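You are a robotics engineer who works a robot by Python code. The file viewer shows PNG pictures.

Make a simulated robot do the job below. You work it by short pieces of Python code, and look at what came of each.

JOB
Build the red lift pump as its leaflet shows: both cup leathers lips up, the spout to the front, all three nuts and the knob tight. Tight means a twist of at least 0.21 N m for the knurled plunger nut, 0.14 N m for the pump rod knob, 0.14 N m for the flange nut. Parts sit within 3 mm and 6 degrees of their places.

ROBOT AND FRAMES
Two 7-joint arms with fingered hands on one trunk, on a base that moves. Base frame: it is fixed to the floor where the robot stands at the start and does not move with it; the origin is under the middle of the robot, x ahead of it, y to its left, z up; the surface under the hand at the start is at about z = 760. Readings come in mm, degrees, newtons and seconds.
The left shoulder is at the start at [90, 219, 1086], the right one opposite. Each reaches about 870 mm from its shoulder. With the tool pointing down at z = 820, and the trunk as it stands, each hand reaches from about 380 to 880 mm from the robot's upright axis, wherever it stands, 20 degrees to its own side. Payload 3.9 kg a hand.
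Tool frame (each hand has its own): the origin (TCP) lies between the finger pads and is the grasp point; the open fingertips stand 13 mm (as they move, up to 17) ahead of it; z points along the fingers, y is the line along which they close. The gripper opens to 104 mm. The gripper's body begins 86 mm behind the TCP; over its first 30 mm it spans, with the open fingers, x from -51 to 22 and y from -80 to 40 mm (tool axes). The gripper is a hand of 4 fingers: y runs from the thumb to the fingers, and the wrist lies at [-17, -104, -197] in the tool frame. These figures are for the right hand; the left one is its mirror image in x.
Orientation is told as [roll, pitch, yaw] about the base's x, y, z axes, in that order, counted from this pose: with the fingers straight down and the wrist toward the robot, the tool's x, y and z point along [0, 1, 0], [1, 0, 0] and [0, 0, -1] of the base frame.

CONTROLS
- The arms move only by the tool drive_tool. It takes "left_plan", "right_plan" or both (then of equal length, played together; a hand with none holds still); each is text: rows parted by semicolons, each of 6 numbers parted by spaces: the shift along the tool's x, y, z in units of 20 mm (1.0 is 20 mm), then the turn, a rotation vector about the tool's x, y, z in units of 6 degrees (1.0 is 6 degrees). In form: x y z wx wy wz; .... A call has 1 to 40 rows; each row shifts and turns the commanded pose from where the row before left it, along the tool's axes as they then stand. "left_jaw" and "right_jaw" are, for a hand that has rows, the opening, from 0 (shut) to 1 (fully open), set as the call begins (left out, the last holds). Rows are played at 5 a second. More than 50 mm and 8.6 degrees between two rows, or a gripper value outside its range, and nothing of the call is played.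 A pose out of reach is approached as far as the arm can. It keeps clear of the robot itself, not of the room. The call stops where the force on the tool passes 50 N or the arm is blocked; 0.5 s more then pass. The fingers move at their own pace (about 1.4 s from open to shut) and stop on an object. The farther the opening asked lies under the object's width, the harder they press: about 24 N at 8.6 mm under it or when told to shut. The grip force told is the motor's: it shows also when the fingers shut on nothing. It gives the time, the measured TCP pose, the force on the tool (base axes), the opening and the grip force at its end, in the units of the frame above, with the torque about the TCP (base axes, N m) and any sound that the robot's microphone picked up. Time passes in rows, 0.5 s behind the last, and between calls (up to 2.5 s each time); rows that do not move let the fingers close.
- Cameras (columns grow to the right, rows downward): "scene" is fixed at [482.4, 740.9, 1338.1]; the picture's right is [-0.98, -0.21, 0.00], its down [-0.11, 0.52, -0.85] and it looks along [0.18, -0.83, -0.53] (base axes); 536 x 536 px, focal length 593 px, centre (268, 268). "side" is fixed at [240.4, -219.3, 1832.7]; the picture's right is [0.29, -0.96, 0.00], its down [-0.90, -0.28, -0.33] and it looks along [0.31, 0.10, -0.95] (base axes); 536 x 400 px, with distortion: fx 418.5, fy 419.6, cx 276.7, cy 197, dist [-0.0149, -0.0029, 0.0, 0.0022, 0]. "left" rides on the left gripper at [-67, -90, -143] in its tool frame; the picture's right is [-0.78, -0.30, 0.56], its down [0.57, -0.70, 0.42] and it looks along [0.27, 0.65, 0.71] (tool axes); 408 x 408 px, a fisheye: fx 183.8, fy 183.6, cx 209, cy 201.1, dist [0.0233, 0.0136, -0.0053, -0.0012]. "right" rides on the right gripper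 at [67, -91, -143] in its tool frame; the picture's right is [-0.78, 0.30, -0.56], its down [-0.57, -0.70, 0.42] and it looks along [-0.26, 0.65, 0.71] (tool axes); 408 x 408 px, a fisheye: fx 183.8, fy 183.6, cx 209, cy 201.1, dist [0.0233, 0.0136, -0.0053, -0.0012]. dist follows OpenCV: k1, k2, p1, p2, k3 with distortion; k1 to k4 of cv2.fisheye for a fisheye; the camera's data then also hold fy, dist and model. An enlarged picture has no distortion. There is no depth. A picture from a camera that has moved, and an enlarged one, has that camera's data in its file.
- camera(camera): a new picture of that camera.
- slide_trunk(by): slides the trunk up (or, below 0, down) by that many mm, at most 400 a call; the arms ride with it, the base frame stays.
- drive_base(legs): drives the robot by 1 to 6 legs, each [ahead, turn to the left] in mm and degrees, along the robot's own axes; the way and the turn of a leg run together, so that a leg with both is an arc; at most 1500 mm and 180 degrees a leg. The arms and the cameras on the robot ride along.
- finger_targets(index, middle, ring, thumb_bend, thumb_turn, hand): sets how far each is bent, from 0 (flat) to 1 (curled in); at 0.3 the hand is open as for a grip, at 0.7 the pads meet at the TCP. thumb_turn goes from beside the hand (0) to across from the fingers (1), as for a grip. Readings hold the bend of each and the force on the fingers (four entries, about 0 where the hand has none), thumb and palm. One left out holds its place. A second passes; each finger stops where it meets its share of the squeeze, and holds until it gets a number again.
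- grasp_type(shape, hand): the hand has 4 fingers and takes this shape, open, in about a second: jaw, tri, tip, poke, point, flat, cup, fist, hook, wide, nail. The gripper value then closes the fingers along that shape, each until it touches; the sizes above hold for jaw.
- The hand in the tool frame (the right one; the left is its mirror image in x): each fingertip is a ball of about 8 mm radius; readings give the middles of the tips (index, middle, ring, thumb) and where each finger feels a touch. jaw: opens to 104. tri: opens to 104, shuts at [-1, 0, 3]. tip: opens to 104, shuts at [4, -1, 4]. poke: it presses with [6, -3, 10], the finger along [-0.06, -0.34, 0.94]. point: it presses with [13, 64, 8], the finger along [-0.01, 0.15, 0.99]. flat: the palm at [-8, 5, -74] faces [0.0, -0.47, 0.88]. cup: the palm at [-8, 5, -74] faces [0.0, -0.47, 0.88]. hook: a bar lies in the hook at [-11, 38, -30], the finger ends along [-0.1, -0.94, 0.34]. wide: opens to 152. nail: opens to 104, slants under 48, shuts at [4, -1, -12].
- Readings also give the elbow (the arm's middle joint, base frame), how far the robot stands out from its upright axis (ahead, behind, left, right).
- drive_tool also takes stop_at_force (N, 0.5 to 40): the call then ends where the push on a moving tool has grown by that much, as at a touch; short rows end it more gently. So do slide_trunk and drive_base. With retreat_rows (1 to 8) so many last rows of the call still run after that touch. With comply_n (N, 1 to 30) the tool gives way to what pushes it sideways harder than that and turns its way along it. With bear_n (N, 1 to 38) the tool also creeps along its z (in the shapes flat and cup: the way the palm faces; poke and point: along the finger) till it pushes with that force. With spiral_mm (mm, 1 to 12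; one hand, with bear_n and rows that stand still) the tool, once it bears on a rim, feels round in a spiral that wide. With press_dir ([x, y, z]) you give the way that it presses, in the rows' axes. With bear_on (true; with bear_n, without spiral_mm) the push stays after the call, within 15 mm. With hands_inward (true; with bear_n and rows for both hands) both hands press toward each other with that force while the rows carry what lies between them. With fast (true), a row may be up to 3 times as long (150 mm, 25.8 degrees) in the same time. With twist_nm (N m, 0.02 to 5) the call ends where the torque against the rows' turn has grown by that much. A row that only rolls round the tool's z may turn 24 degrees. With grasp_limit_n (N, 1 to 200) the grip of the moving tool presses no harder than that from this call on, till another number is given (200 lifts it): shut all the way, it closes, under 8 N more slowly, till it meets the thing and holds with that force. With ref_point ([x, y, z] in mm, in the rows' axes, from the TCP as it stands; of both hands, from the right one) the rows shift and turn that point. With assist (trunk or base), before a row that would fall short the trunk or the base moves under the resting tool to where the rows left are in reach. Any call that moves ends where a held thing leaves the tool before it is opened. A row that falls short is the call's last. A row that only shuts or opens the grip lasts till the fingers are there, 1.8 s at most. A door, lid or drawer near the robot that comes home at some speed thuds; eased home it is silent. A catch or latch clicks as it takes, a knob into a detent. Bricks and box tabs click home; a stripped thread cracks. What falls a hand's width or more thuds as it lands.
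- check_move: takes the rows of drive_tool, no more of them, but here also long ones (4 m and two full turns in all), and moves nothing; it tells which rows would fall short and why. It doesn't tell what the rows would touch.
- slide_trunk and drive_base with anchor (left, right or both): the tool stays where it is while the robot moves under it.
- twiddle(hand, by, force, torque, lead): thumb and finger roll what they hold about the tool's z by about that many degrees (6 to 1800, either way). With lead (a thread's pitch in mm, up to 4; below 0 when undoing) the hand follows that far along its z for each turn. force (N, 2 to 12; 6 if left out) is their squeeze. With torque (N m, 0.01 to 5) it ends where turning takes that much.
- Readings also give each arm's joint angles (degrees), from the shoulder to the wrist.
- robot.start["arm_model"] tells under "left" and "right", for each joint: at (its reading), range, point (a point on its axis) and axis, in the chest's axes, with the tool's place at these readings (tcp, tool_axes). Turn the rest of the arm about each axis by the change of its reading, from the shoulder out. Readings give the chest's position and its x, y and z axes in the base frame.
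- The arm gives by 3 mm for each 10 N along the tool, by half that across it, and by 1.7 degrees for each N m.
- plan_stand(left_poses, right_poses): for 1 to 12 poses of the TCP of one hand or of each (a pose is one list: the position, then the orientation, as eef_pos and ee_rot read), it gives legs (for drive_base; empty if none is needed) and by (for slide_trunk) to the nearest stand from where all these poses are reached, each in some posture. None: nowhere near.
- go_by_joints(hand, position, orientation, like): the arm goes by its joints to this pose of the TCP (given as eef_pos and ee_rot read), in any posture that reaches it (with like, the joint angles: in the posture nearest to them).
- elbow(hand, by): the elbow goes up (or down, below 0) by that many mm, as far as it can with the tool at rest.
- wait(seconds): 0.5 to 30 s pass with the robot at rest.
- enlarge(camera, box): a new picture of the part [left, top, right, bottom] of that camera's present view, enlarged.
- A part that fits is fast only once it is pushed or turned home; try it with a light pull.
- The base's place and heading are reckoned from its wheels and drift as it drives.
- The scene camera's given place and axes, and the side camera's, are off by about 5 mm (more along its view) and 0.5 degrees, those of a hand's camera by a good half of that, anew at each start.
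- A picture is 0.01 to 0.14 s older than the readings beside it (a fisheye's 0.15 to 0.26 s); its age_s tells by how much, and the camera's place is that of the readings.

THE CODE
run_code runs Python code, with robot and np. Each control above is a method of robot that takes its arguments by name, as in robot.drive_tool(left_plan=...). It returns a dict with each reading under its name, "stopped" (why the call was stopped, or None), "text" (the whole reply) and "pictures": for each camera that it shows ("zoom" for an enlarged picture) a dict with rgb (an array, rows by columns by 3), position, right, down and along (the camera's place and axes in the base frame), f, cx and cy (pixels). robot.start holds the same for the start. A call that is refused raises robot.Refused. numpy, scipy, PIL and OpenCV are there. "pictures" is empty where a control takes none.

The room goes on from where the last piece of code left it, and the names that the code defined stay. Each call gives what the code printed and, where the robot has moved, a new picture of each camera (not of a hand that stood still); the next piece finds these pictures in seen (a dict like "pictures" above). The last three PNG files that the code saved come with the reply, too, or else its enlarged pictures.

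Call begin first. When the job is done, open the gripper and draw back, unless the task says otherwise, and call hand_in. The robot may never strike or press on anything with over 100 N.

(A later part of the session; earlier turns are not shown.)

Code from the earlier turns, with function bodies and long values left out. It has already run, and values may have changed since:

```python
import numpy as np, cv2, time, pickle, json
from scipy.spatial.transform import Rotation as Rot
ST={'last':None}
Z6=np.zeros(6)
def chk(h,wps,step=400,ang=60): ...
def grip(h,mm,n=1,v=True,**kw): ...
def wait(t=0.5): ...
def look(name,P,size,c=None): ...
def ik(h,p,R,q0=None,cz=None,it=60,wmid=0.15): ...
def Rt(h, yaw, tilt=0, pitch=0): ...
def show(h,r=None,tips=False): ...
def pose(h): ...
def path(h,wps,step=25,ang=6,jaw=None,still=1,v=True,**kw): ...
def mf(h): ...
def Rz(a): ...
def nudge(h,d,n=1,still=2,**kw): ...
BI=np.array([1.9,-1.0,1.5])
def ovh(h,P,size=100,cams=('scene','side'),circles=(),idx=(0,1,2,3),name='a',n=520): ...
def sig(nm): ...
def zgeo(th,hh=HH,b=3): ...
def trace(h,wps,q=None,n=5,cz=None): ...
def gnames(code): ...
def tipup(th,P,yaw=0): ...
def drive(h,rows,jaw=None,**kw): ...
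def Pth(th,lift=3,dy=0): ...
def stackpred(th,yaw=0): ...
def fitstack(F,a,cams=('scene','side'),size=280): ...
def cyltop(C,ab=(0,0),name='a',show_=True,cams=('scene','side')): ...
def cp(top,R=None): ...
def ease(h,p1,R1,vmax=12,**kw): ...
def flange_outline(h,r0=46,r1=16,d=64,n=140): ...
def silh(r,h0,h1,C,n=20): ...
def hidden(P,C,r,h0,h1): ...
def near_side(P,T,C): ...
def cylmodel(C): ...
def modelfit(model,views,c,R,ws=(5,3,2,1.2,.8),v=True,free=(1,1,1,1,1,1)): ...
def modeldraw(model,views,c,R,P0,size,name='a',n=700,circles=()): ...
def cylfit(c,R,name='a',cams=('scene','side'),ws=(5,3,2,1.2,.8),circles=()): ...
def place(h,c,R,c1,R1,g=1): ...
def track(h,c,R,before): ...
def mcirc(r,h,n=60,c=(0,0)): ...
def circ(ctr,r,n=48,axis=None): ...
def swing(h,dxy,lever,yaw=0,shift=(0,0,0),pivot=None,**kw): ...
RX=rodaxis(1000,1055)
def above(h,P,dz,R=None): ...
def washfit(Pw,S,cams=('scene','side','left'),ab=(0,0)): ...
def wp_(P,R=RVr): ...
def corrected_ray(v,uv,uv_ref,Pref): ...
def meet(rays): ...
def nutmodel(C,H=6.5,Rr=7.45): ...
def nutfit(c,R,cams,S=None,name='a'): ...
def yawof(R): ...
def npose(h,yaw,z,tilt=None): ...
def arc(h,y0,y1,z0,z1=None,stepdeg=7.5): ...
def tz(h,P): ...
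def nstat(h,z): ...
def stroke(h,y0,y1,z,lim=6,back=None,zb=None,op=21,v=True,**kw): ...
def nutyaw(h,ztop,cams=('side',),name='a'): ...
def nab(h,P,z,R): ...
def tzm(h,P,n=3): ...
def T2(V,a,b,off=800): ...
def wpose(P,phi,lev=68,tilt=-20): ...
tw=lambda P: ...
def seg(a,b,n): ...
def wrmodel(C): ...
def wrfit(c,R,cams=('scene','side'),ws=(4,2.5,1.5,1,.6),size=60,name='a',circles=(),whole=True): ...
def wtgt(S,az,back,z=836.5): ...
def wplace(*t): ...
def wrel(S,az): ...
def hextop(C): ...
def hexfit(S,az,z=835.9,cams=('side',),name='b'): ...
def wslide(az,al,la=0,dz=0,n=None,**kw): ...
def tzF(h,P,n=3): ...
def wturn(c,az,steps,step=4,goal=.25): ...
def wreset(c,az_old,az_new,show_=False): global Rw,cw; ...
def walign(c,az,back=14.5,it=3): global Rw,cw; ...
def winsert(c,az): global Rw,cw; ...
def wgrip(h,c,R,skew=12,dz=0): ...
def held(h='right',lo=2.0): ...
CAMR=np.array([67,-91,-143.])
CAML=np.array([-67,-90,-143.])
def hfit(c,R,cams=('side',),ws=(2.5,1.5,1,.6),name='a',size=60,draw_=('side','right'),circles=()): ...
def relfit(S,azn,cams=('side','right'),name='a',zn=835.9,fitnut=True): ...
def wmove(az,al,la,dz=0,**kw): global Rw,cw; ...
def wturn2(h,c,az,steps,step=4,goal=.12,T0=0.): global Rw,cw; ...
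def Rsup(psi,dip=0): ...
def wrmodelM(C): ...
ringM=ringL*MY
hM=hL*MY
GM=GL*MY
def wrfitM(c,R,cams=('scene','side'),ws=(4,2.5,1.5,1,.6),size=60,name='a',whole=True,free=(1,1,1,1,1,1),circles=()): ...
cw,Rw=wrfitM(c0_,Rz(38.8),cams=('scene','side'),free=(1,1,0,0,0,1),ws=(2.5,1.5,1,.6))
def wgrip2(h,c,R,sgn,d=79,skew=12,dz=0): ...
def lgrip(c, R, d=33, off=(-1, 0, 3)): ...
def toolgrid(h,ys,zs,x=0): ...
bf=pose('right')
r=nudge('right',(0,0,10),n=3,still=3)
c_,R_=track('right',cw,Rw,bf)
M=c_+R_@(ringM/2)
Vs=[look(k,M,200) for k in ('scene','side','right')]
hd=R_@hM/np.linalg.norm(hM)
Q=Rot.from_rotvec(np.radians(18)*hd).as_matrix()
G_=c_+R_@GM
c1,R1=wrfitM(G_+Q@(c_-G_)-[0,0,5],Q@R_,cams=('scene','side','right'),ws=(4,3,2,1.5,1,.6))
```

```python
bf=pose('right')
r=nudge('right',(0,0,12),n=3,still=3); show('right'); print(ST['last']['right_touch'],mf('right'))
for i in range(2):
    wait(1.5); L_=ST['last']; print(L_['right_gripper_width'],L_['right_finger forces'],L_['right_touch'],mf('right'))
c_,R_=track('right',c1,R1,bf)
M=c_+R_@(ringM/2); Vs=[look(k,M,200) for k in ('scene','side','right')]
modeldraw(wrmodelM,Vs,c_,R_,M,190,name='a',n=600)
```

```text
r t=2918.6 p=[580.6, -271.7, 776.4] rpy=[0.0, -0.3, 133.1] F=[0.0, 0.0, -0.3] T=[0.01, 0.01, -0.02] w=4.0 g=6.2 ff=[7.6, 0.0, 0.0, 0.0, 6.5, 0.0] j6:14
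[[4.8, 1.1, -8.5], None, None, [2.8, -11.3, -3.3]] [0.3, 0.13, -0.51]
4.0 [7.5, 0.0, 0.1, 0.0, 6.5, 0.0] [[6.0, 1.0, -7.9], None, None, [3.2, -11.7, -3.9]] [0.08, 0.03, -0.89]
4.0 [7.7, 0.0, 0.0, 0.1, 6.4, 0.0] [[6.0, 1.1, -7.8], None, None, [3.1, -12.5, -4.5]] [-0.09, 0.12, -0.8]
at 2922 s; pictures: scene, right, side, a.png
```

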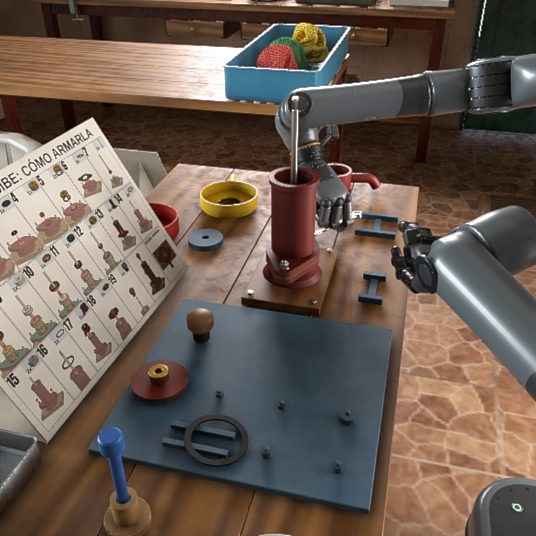

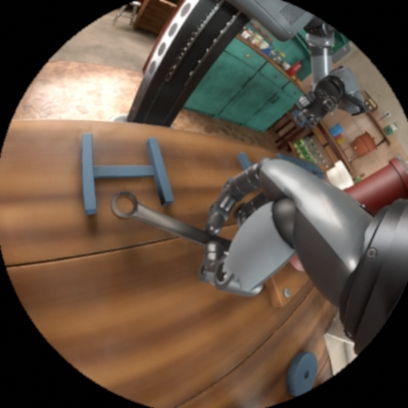

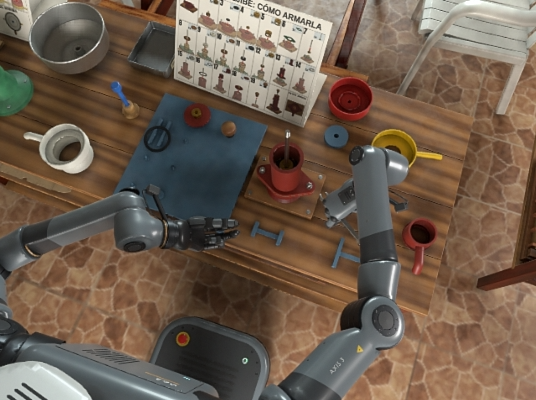

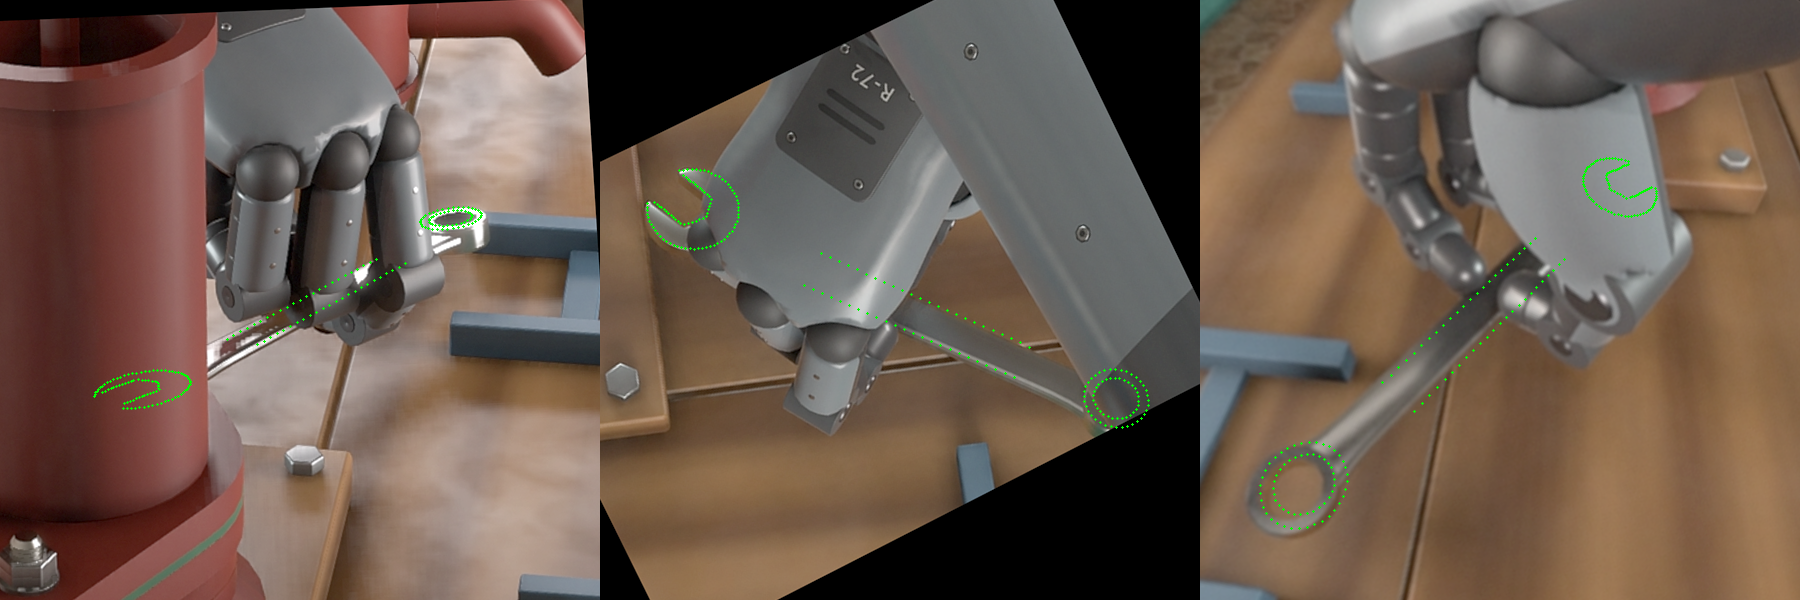

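```python
cw,Rw=c_,R_
def wpose(G,rho,roll,pitch=0):
    # face-down wrench; roll>0 lifts the edge on the left (looking ring->jaw)
    a=np.degrees(np.arctan2(hM[1],hM[0]))
    R=Rz(rho+180)@Rot.from_rotvec([0,np.radians(pitch),0]).as_matrix()@Rot.from_rotvec([np.radians(roll),0,0]).as_matrix()@Rz(-a)
    return np.array(G,float)-R@GM,R
def wroll(R):
    h=R@hM/np.linalg.norm(hM); l=np.cross(R[:,2],h); return round(np.degrees(np.arctan2(-h[1],-h[0]))%360,1),round(np.degrees(np.arcsin(l[2])),1),round(np.degrees(np.arcsin(-h[2])),1)
print(wroll(Rw),cw+Rw@GM)
for rho,roll in ((205,35),(205,30),(195,35),(215,30)):
    ct,Rtg=wpose((580,-272,808),rho,roll)
    pr,Rr=place('right',cw,Rw,ct,Rtg); pl,Al=lgrip(ct,Rtg,d=31)
    print(rho,roll,'R',pr.round(0),[np.round(x) for x in ik('right',pr,Rr,ST['last']['right_joint angles'])],'cam',(pr+Rr@CAMR).round(0),'wrist',(pr+Rr@[-17,-104,-197]).round(0))
    print('   L',pl.round(0),[np.round(x) for x in ik('left',pl,Al,[57,9,-65,69,-126,32,1])],'cam',(pl+Al@CAML).round(0),'wrist',(pl+Al@[17,-104,-197]).round(0))
    print('     ',[np.round(x) for x in ik('left',pl,Al,[57,25,-85,85,30,-50,-110])])
```

```text
(np.float64(234.9), np.float64(11.3), np.float64(-0.7)) [ 582.92 -277.94  783.32]
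205 35 R [ 581. -264.  804.] [array([  53.,   42.,  -33.,   40.,  116., -104.,  -96.]), np.float64(0.0), np.float64(11.0), array([ 318., -363., 1031.])] cam [ 560. -414.  904.] wrist [ 653. -425.  941.]
   L [ 535. -288.  808.] [array([ 83.,  -2., -82.,  44., -93.,  59.,  -3.]), np.float64(0.0), np.float64(21.0), array([ 352.,  106., 1082.])] cam [ 568. -200.  964.] wrist [ 477. -203. 1006.]
      [array([  87.,    1.,  -90.,   69.,   81.,  -56., -156.]), np.float64(0.0), np.float64(16.0), array([ 360.,  115., 1101.])]
205 30 R [ 581. -264.  803.] [array([ 51.,  46., -36.,  50., 116., -99., -93.]), np.float64(0.0), np.float64(16.0), array([ 305., -382., 1030.])] cam [ 556. -406.  915.] wrist [ 648. -414.  955.]
   L [ 535. -288.  808.] [array([ 81.,   1., -82.,  50., -96.,  54.,  -0.]), np.float64(0.0), np.float64(24.0), array([ 358.,  125., 1076.])] cam [ 563. -188.  957.] wrist [ 470. -188.  996.]
      [array([  88.,    4.,  -94.,   75.,   78.,  -48., -151.]), np.float64(0.0), np.float64(21.0), array([ 366.,  131., 1106.])]
195 35 R [ 582. -264.  804.] [array([ 43.,  46., -26.,  55., 116., -95., -86.]), np.float64(0.0), np.float64(20.0), array([ 281., -395., 1007.])] cam [ 535. -409.  904.] wrist [ 625. -435.  941.]
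   L [ 533. -280.  808.] [array([ 82.,   0., -81.,  46., -90.,  60., -16.]), np.float64(0.0), np.float64(23.0), array([ 357.,  119., 1079.])] cam [ 581. -200.  964.] wrist [ 490. -187. 1006.]
      [array([  86.,    4.,  -89.,   70.,   84.,  -56., -170.]), np.float64(0.0), np.float64(2.0), array([ 364.,  129., 1100.])]
215 30 R [ 579. -264.  803.] [array([  60.,   39.,  -42.,   35.,  115., -108., -105.]), np.float64(0.0), np.float64(7.0), array([ 336., -343., 1048.])] cam [ 579. -408.  915.] wrist [ 671. -400.  955.]
   L [ 539. -295.  808.] [array([ 84.,  -2., -84.,  48., -99.,  54.,  13.]), np.float64(0.0), np.float64(21.0), array([ 353.,  106., 1083.])] cam [ 549. -192.  957.] wrist [ 457. -208.  996.]
      [array([  87.,    1.,  -93.,   72.,   72.,  -52., -139.]), np.float64(0.0), np.float64(24.0), array([ 359.,  115., 1098.])]
at 2922 s; pictures: none, as the robot has not moved
```

```python
bf=pose('right')
w_=[place('right',cw,Rw,*wpose(G,rho,roll)) for G,rho,roll in (((583,-276,797),232,11.3),((581,-270,805),216,16),((580,-266,812),200,30))]
t_=chk('right',w_); assert 'every row' in t_,t_
r=path('right',w_,step=5,ang=2.5,still=3,stop_at_force=3); print(ST['last']['right_touch'],held())
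c_,R_=track('right',cw,Rw,bf)
cw,Rw=wrfitM(c_,R_,cams=('scene','side','left'),ws=(3,2,1.5,1,.6)); print(wroll(Rw),cw+Rw@GM)
```

```text
r t=2926.5 p=[581.0, -257.8, 806.3] rpy=[4.5, -18.1, 97.6] F=[0.3, -0.3, -1.3] T=[0.02, -0.02, 0.01] w=3.9 g=5.8 ff=[7.5, 0.0, 0.0, 0.0, 6.5, 0.0] j6:24
[[5.8, 1.7, -8.6], None, None, [2.6, -11.3, -4.8]] True
fit c [ 648.92 -243.89  812.15] tilt(dx,dy deg) [  8.5  -25.17] yaw 4.38 n 572 med 0.12
(np.float64(199.1), np.float64(27.6), np.float64(-0.2)) [ 579.23 -264.24  810.79]
at 2927 s; pictures: scene, right, side, b.png, a.png
```

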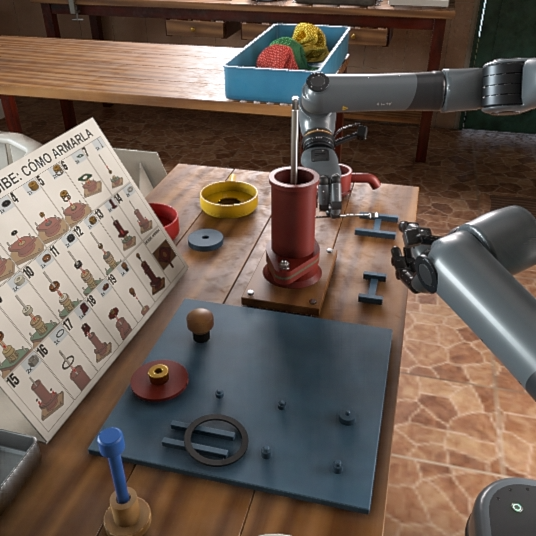

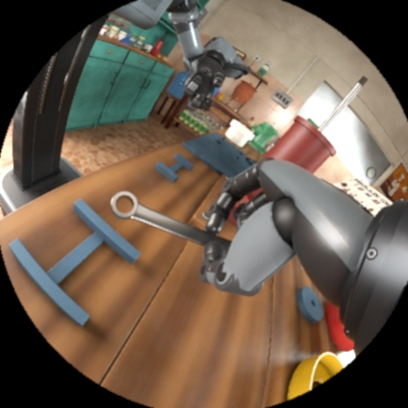

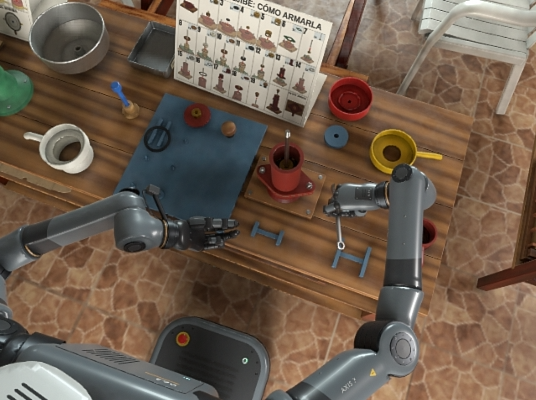

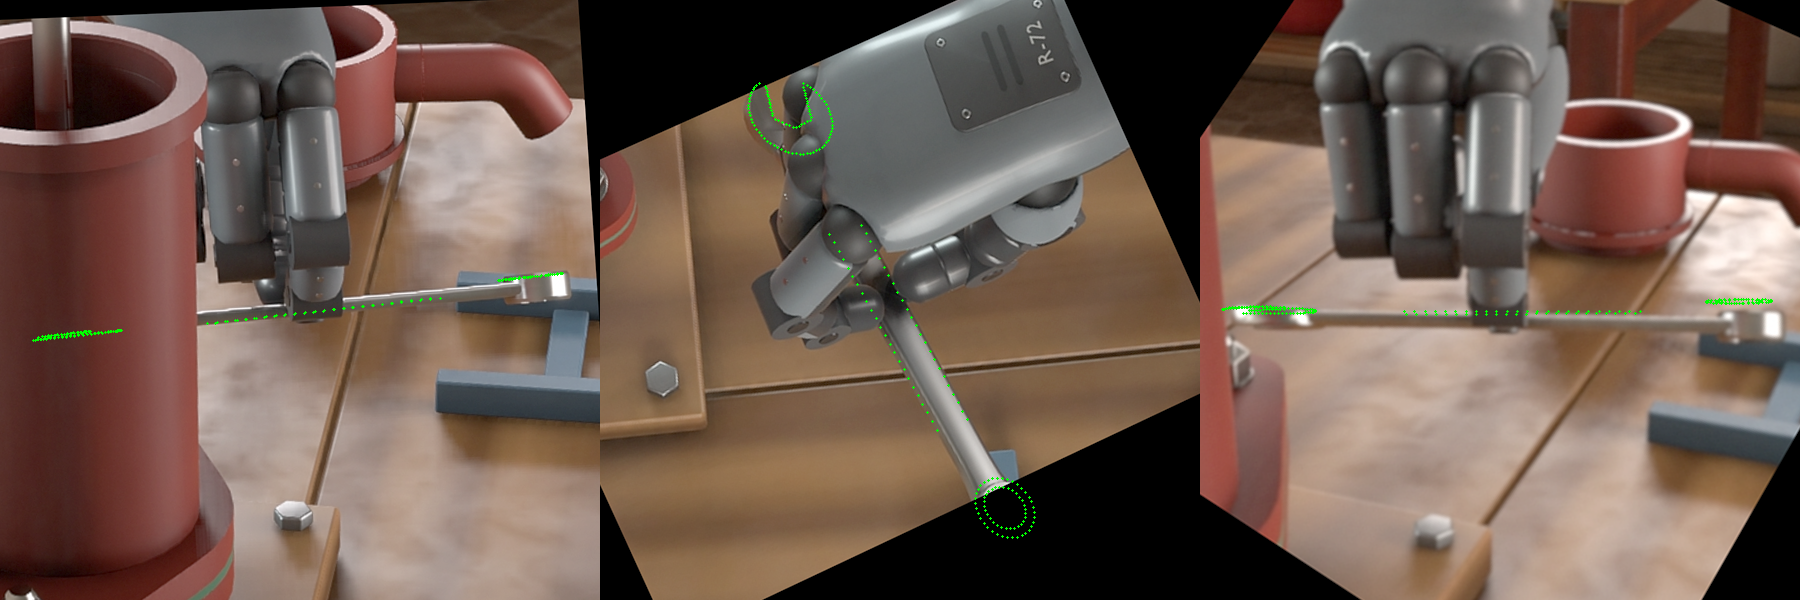

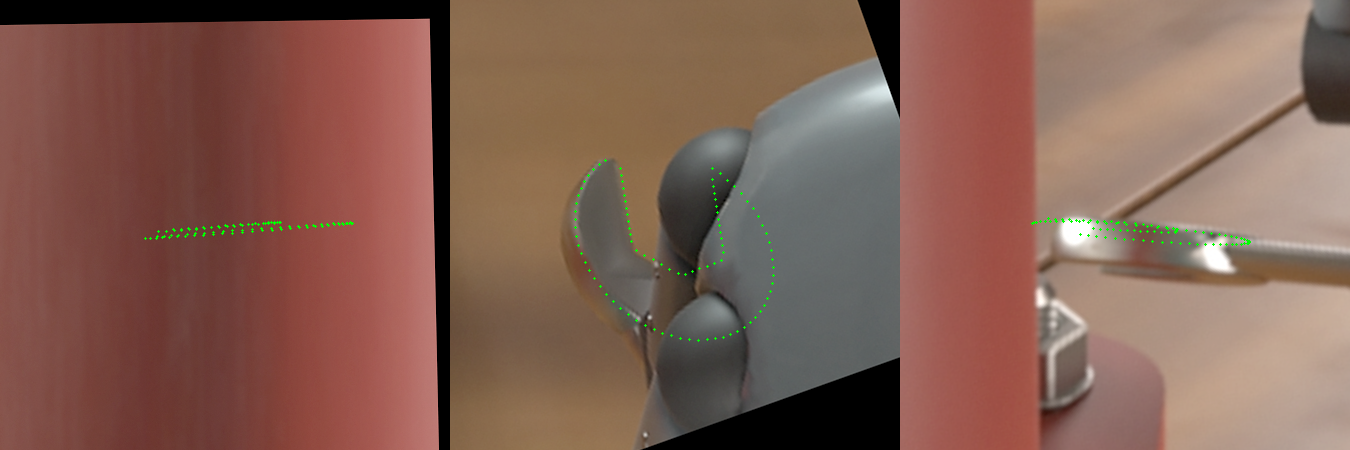

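```python
pl,Al=lgrip(cw,Rw,d=31); zl=Al[:,2]
w_=[(pl-zl*130+[-25,0,0],Al),(pl-zl*80+[-10,0,0],Al),(pl-zl*35,Al)]
for p_,R_ in w_: print(p_.round(0),'cam dist',np.linalg.norm((p_+R_@CAML)[:2]-RX).round(0))
t_=chk('left',w_); assert 'every row' in t_,t_
path('left',w_[:2],step=15,ang=5,still=0,v=False)
r=path('left',w_[2:],step=8,still=3,stop_at_force=3); print(ST['last']['left_joint angles'],held())
Gl=pl+BI+Al@[1,0,3]
ovh('left',Gl-zl*15,130,cams=('side','left','right'),idx=(0,1,3),circles=[(Gl,2,zl)],n=600)
```

```text
[ 470. -167.  871.] cam dist 132.0
[ 500. -209.  847.] cam dist 94.0
[ 523. -246.  827.] cam dist 78.0
l t=2932.5 p=[522.4, -246.0, 825.7] rpy=[-0.4, 62.2, 108.7] F=[-0.1, 0.5, 0.6] T=[0.01, 0.02, 0.0] w=23.8 g=0.1 ff=[0.0, 0.0, 0.0, 0.0, 0.0, 0.1] j2:30
[59.6, 7.0, -54.7, 68.5, -123.6, 70.4, -9.3] True
at 2932 s; pictures: scene, left, side, a.png
```

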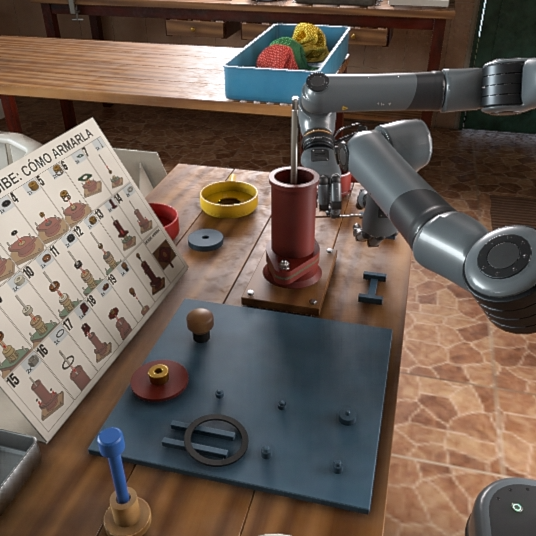

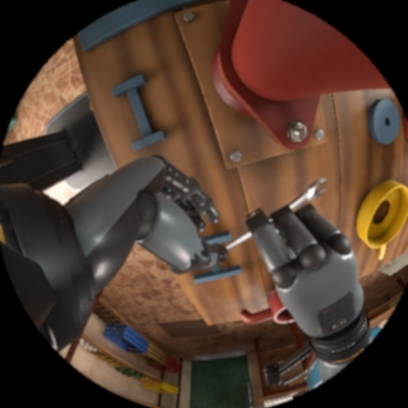

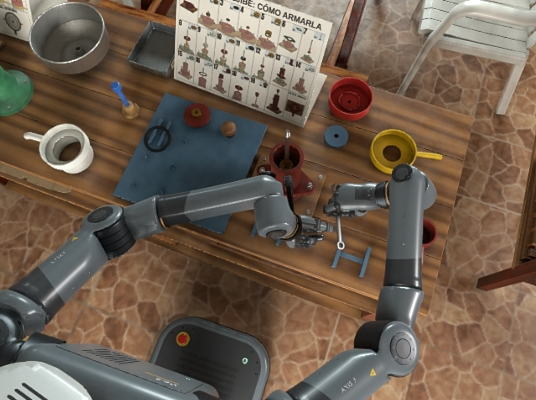

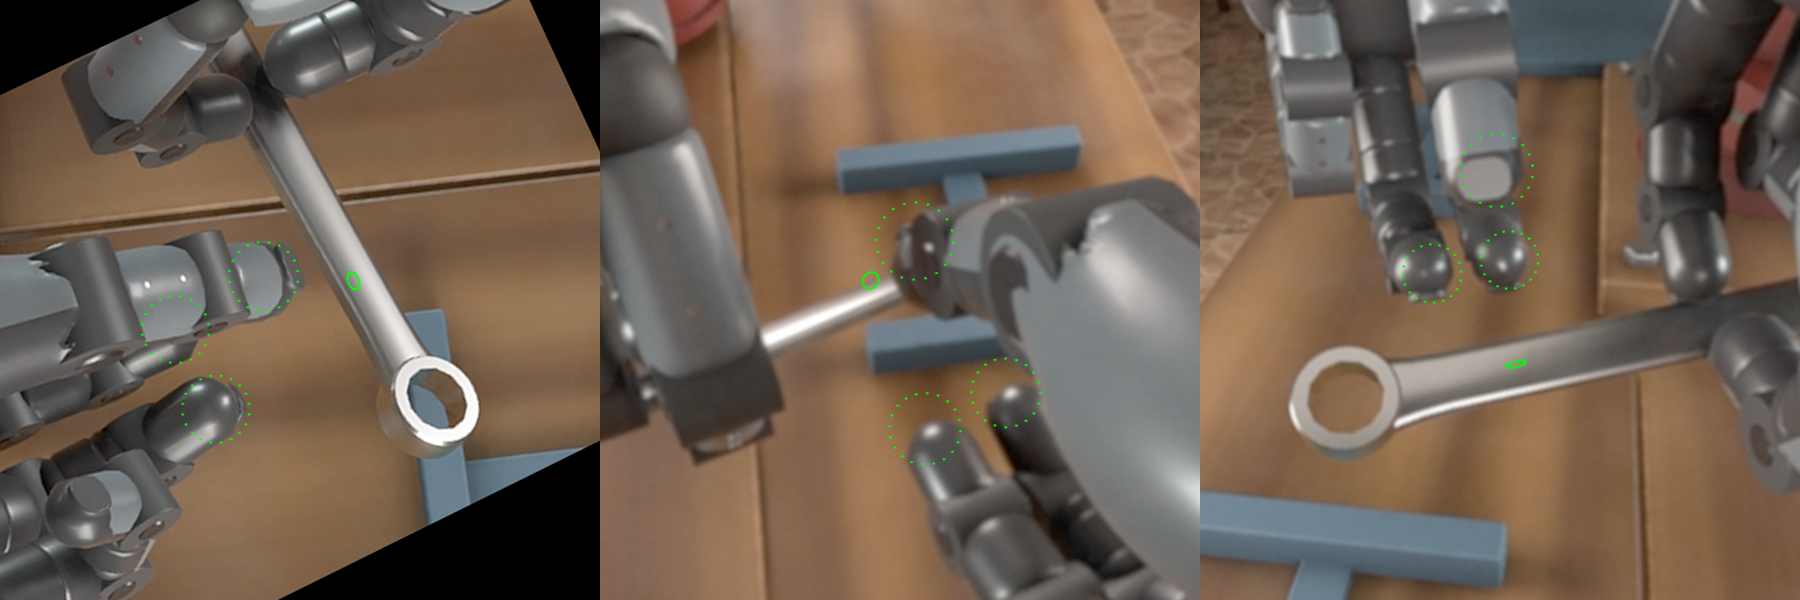

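```python
r=path('left',[(pl+zl*.5,Al)],step=4,still=3,stop_at_force=2); print(held(),ST['last']['right_touch'])
ovh('left',Gl,70,cams=('side','left','right'),idx=(0,1,3),circles=[(Gl,2,zl)],n=600)
```

```text
l t=2935.0 p=[532.7, -276.2, 809.4] rpy=[-0.4, 62.2, 108.7] F=[-0.4, -0.3, 0.1] T=[-0.03, 0.0, 0.01] w=23.8 g=0.1 ff=[0.0, 0.0, 0.0, 0.0, 0.0, 0.0] j2:24
True [[4.7, 1.3, -6.7], None, None, [3.4, -11.7, -4.5]]
at 2935 s; pictures: scene, left, side, a.png
```

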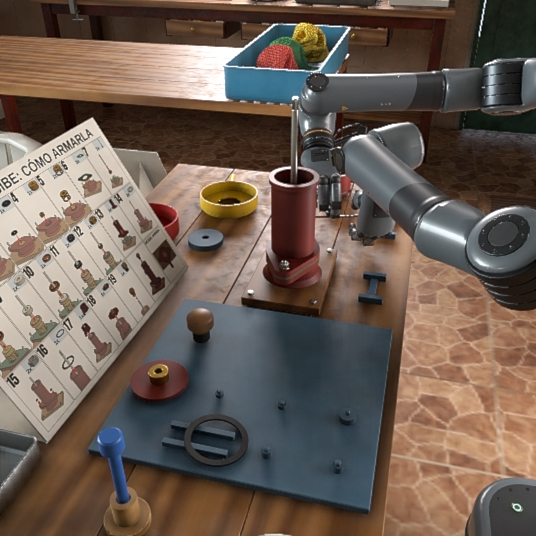

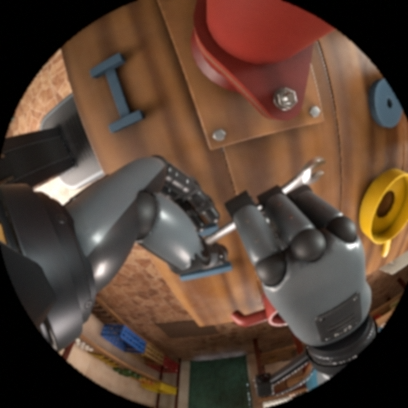

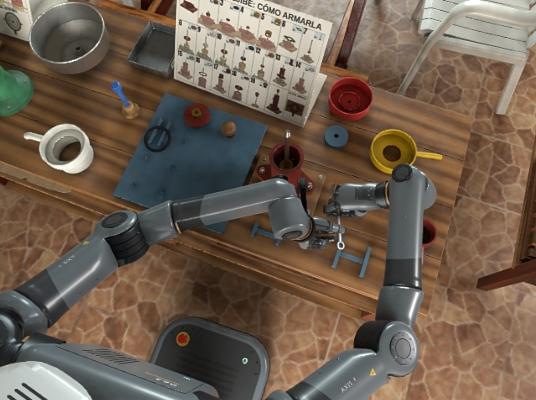

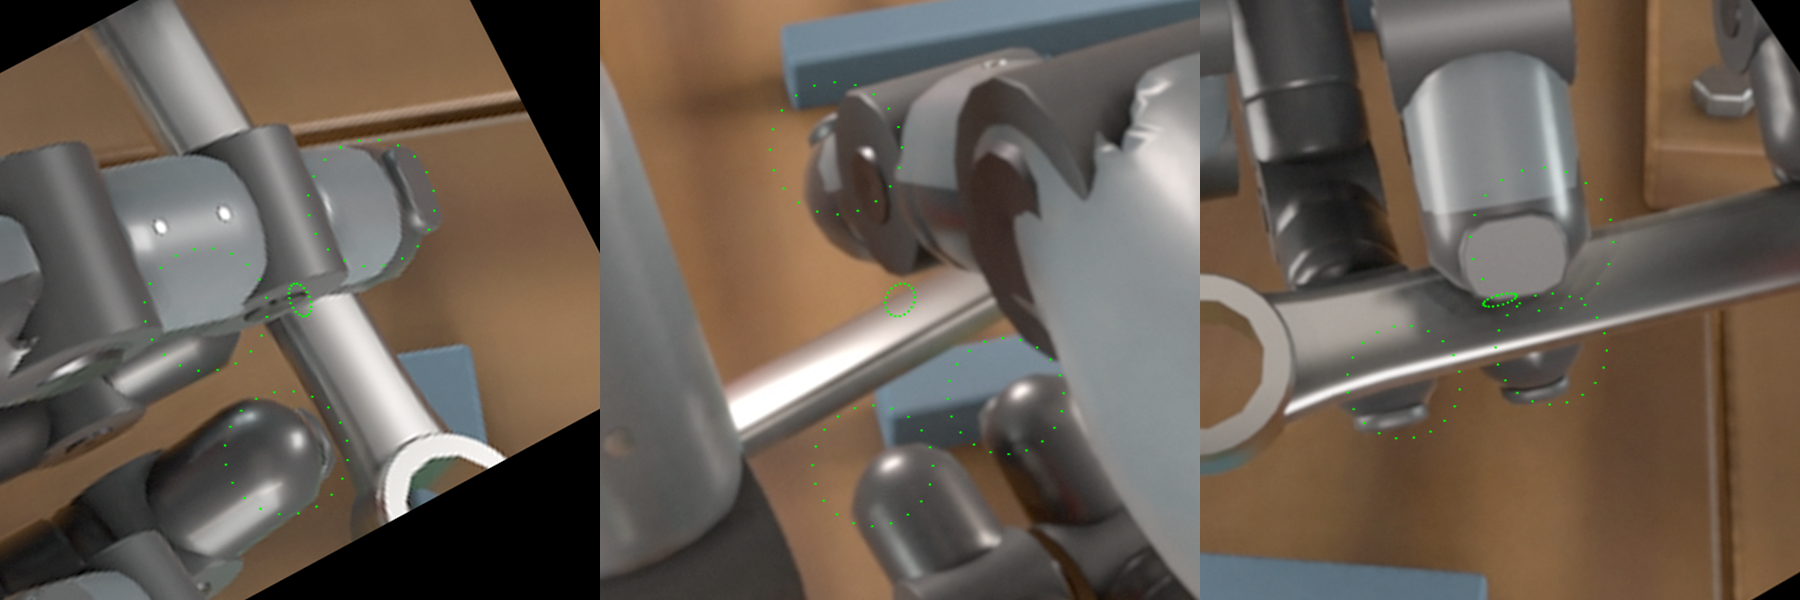

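```python
r=nudge('left',zl*2.0,n=2,still=1,stop_at_force=2)
grip('left',12,n=3); show('left',tips=True); print(held(),ST['last']['right_touch'])
ovh('left',Gl,60,cams=('side','left','right'),idx=(0,1,3),circles=[(Gl,2,zl)],n=600)
```

```text
l t=2937.0 p=[534.5, -276.3, 809.4] rpy=[-0.4, 62.2, 108.7] F=[-0.3, 0.3, 0.0] T=[-0.02, -0.02, 0.03] w=12.9 g=0.1 ff=[0.0, 0.1, 0.0, 0.1, 0.0, 0.1] j2:23
   tips=[[-7.9, 13.2, 3.4], [11.2, 13.4, 4.0], [30.1, -7.3, -54.9], [-0.6, -12.9, 2.1]] bend=[0.67, 0.66, 0.95, 0.65, 1.0]
l t=2937.0 p=[534.5, -276.3, 809.4] rpy=[-0.4, 62.2, 108.7] F=[-0.3, 0.3, 0.0] T=[-0.02, -0.02, 0.03] w=12.9 g=0.1 ff=[0.0, 0.1, 0.0, 0.1, 0.0, 0.1] j2:23
   tips=[[-7.9, 13.2, 3.4], [11.2, 13.4, 4.0], [30.1, -7.3, -54.9], [-0.6, -12.9, 2.1]] bend=[0.67, 0.66, 0.95, 0.65, 1.0]
True [[4.9, 1.0, -6.6], None, None, [2.6, -11.8, -4.2]]
at 2937 s; pictures: scene, left, side, a.png
```

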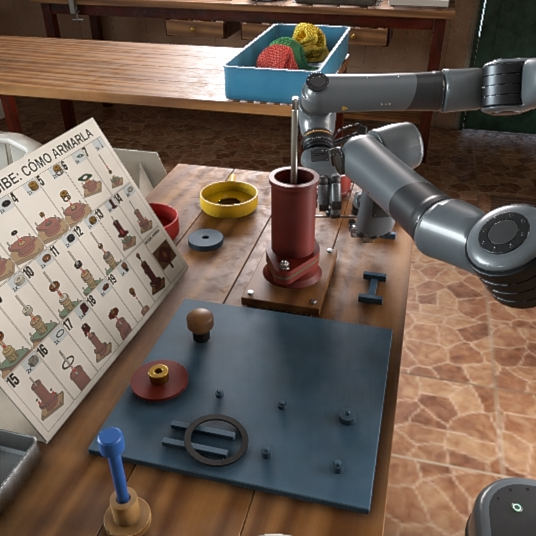

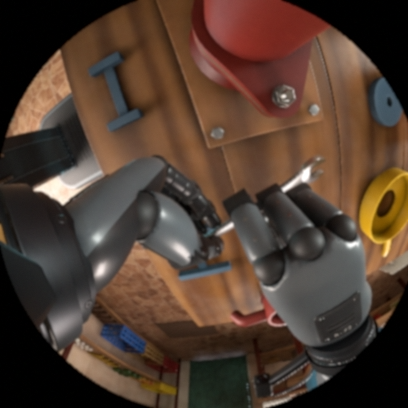

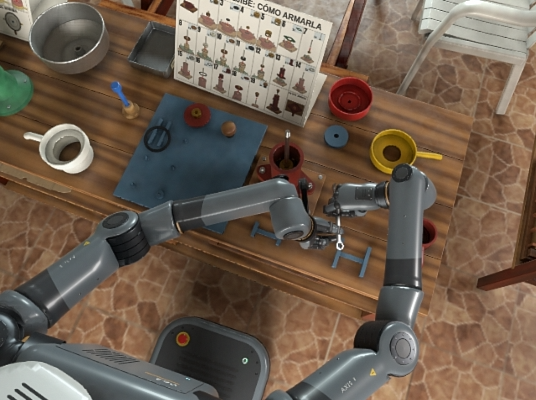

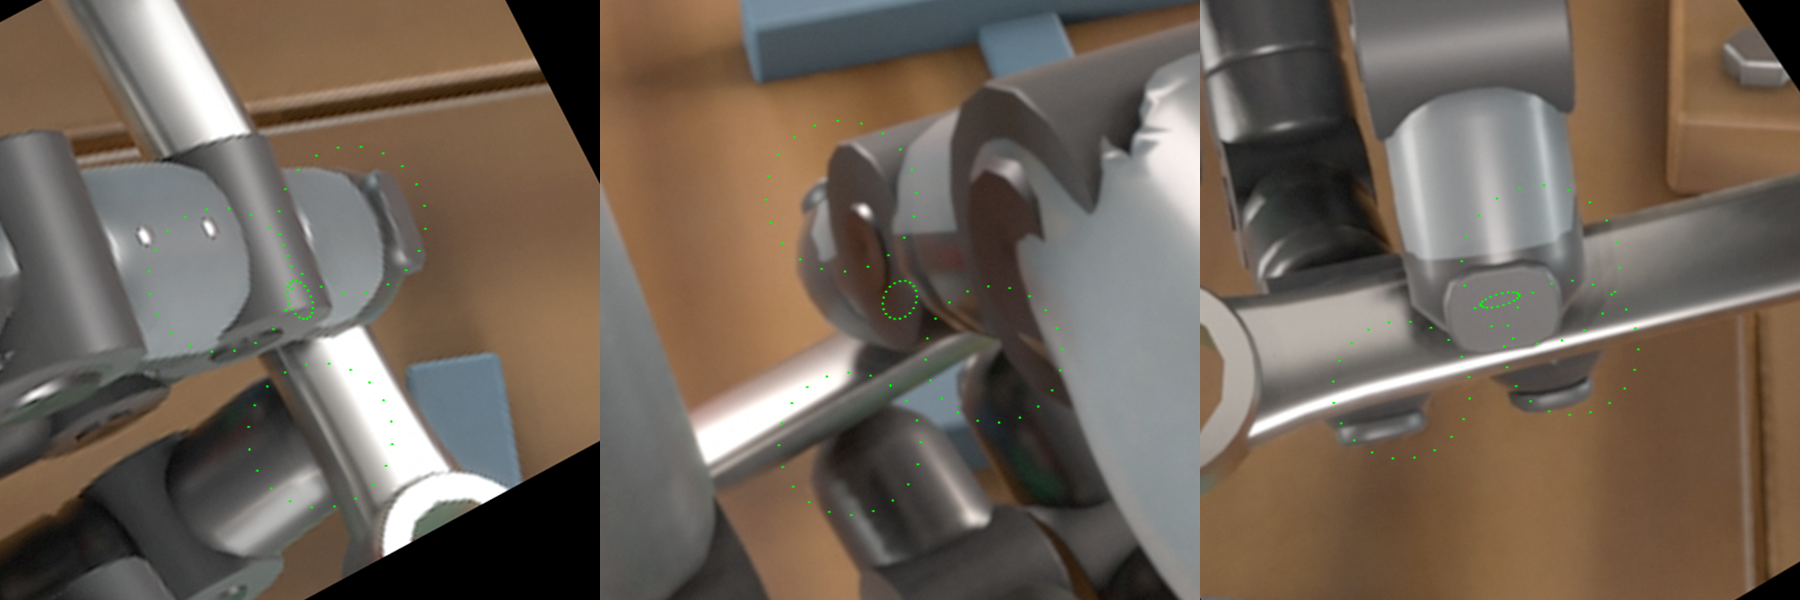

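```python
grip('left',0,n=6,grasp_limit_n=14); show('left',tips=True); print(ST['last']['left_touch']); show('right'); print(ST['last']['right_touch'])
ovh('left',Gl,60,cams=('side','left','right'),idx=(),circles=[(Gl,2,zl)],n=600)
```

```text
l t=2939.2 p=[534.6, -276.5, 809.4] rpy=[-0.5, 62.2, 108.5] F=[0.8, 0.2, 0.6] T=[0.03, -0.04, -0.02] w=1.3 g=14.3 ff=[5.2, 7.4, 0.0, 0.0, 13.3, 0.0] j2:23
   tips=[[-7.3, 7.5, 4.0], [11.7, 7.5, 3.3], [29.8, -5.1, -63.9], [0.1, -9.7, 2.2]] bend=[0.7, 0.7, 1.0, 0.69, 1.0]
l t=2939.2 p=[534.6, -276.5, 809.4] rpy=[-0.5, 62.2, 108.5] F=[0.8, 0.2, 0.6] T=[0.03, -0.04, -0.02] w=1.3 g=14.3 ff=[5.2, 7.4, 0.0, 0.0, 13.3, 0.0] j2:23
   tips=[[-7.3, 7.5, 4.0], [11.7, 7.5, 3.3], [29.8, -5.1, -63.9], [0.1, -9.7, 2.2]] bend=[0.7, 0.7, 1.0, 0.69, 1.0]
[[-6.9, 1.0, 2.9], [11.5, 2.5, 3.4], None, [0.2, -2.9, 3.0]]
r t=2939.2 p=[580.9, -257.5, 805.4] rpy=[4.5, -18.1, 97.6] F=[-1.0, 0.1, -0.6] T=[-0.04, 0.0, 0.01] w=4.3 g=5.8 ff=[8.1, 0.0, 0.0, 0.0, 5.8, 0.1] j6:24
[[5.2, 1.1, -7.3], None, None, [1.1, -11.3, -5.2]]
at 2939 s; pictures: scene, left, side, a.png
```

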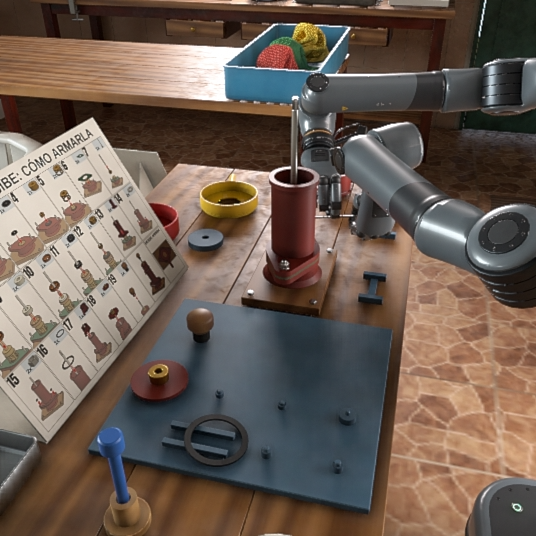

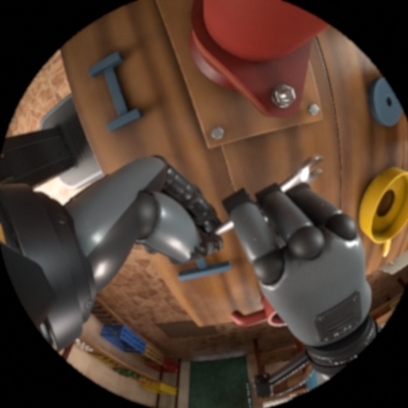

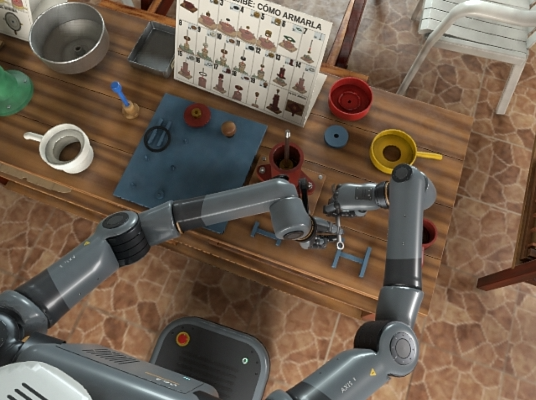

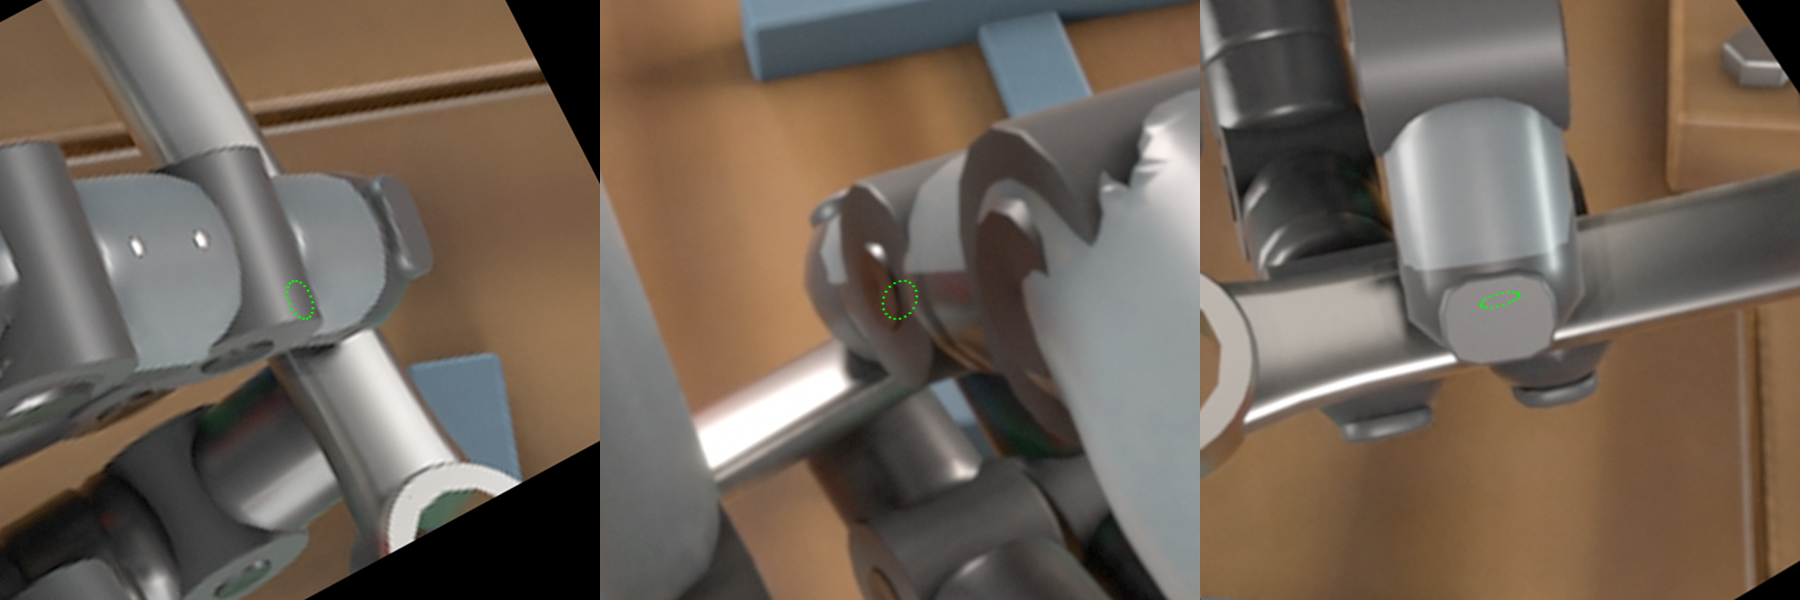

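```python
def heldL():
    ff=ST['last']['left_finger forces']; return ff[4]>5 and ff[0]>1 and ff[1]>.5
grip('right',22,n=4); show('left',tips=True); print(ST['last']['left_touch'])
assert heldL()
p,R=pose('right')
r=path('right',[(p-R[:,2]*35,R)],step=5,still=1,stop_at_force=3); assert not r['stopped']
w_=[(p+[15,-70,85],R),(np.array([600,-400,930.]),Rt('right',80))]
t_=chk('right',w_); assert 'every row' in t_,t_
path('right',w_,step=15,still=2); show('left'); print(ST['last']['left_touch'])
cw,Rw=wrfitM(cw,Rw,cams=('side','left','right'),ws=(4,3,2,1.5,1,.6)); print(wroll(Rw),cw+Rw@GM)
```

```text
r t=2941.0 p=[581.0, -257.6, 805.8] rpy=[4.5, -18.1, 97.6] F=[0.2, -0.6, 0.7] T=[-0.02, -0.04, -0.01] w=22.3 g=0.0 ff=[0.0, 0.1, 0.0, 0.0, 0.0, 0.1] j6:24
   tips=[[8.6, 17.6, -10.4], [-11.7, -2.9, -46.1], [-29.6, -6.2, -53.9], [-0.2, -20.1, -13.0]] bend=[0.72, 0.93, 0.95, 0.5, 1.0]
l t=2941.0 p=[534.5, -276.3, 809.2] rpy=[-0.4, 62.2, 109.0] F=[-0.8, 0.6, -0.1] T=[0.0, -0.01, 0.0] w=1.4 g=14.4 ff=[8.0, 5.7, 0.1, 0.0, 13.2, 0.0] j2:23
   tips=[[-8.0, 8.5, 4.7], [11.4, 6.2, 3.3], [29.4, -4.5, -65.0], [-1.0, -8.1, 2.3]] bend=[0.7, 0.71, 1.0, 0.69, 1.0]
[[-7.9, 2.7, 3.6], [10.1, -0.4, 2.8], None, [0.0, -2.1, 3.3]]
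r t=2943.2 p=[584.5, -268.9, 839.1] rpy=[4.6, -18.1, 97.6] F=[0.0, -0.9, -0.2] T=[-0.01, -0.01, 0.01] w=22.3 g=0.0 ff=[0.0, 0.0, 0.0, 0.0, 0.0, 0.0] j6:21
r t=2946.3 p=[599.7, -399.8, 928.5] rpy=[0.0, -0.1, 80.0] F=[0.4, 0.0, -0.1] T=[-0.01, -0.02, -0.02] w=22.3 g=0.1 ff=[0.0, 0.0, 0.1, 0.1, 0.1, 0.0] j6:27
l t=2946.3 p=[533.1, -278.7, 807.7] rpy=[-0.3, 62.2, 109.0] F=[-1.0, 0.3, 0.2] T=[-0.01, 0.03, 0.01] w=1.3 g=13.6 ff=[8.3, 5.7, 0.1, 0.0, 13.3, 0.0] j2:23
[[-8.4, 3.1, 4.0], [10.5, 0.9, 2.9], None, [1.3, -1.6, 2.0]]
fit c [ 648.41 -242.19  812.59] tilt(dx,dy deg) [  4.42 -17.55] yaw 3.78 n 448 med 0.07
(np.float64(199.4), np.float64(18.3), np.float64(-1.8)) [ 579.   -263.18  808.73]
at 2946 s; pictures: scene, right, side, b.png, a.png
```

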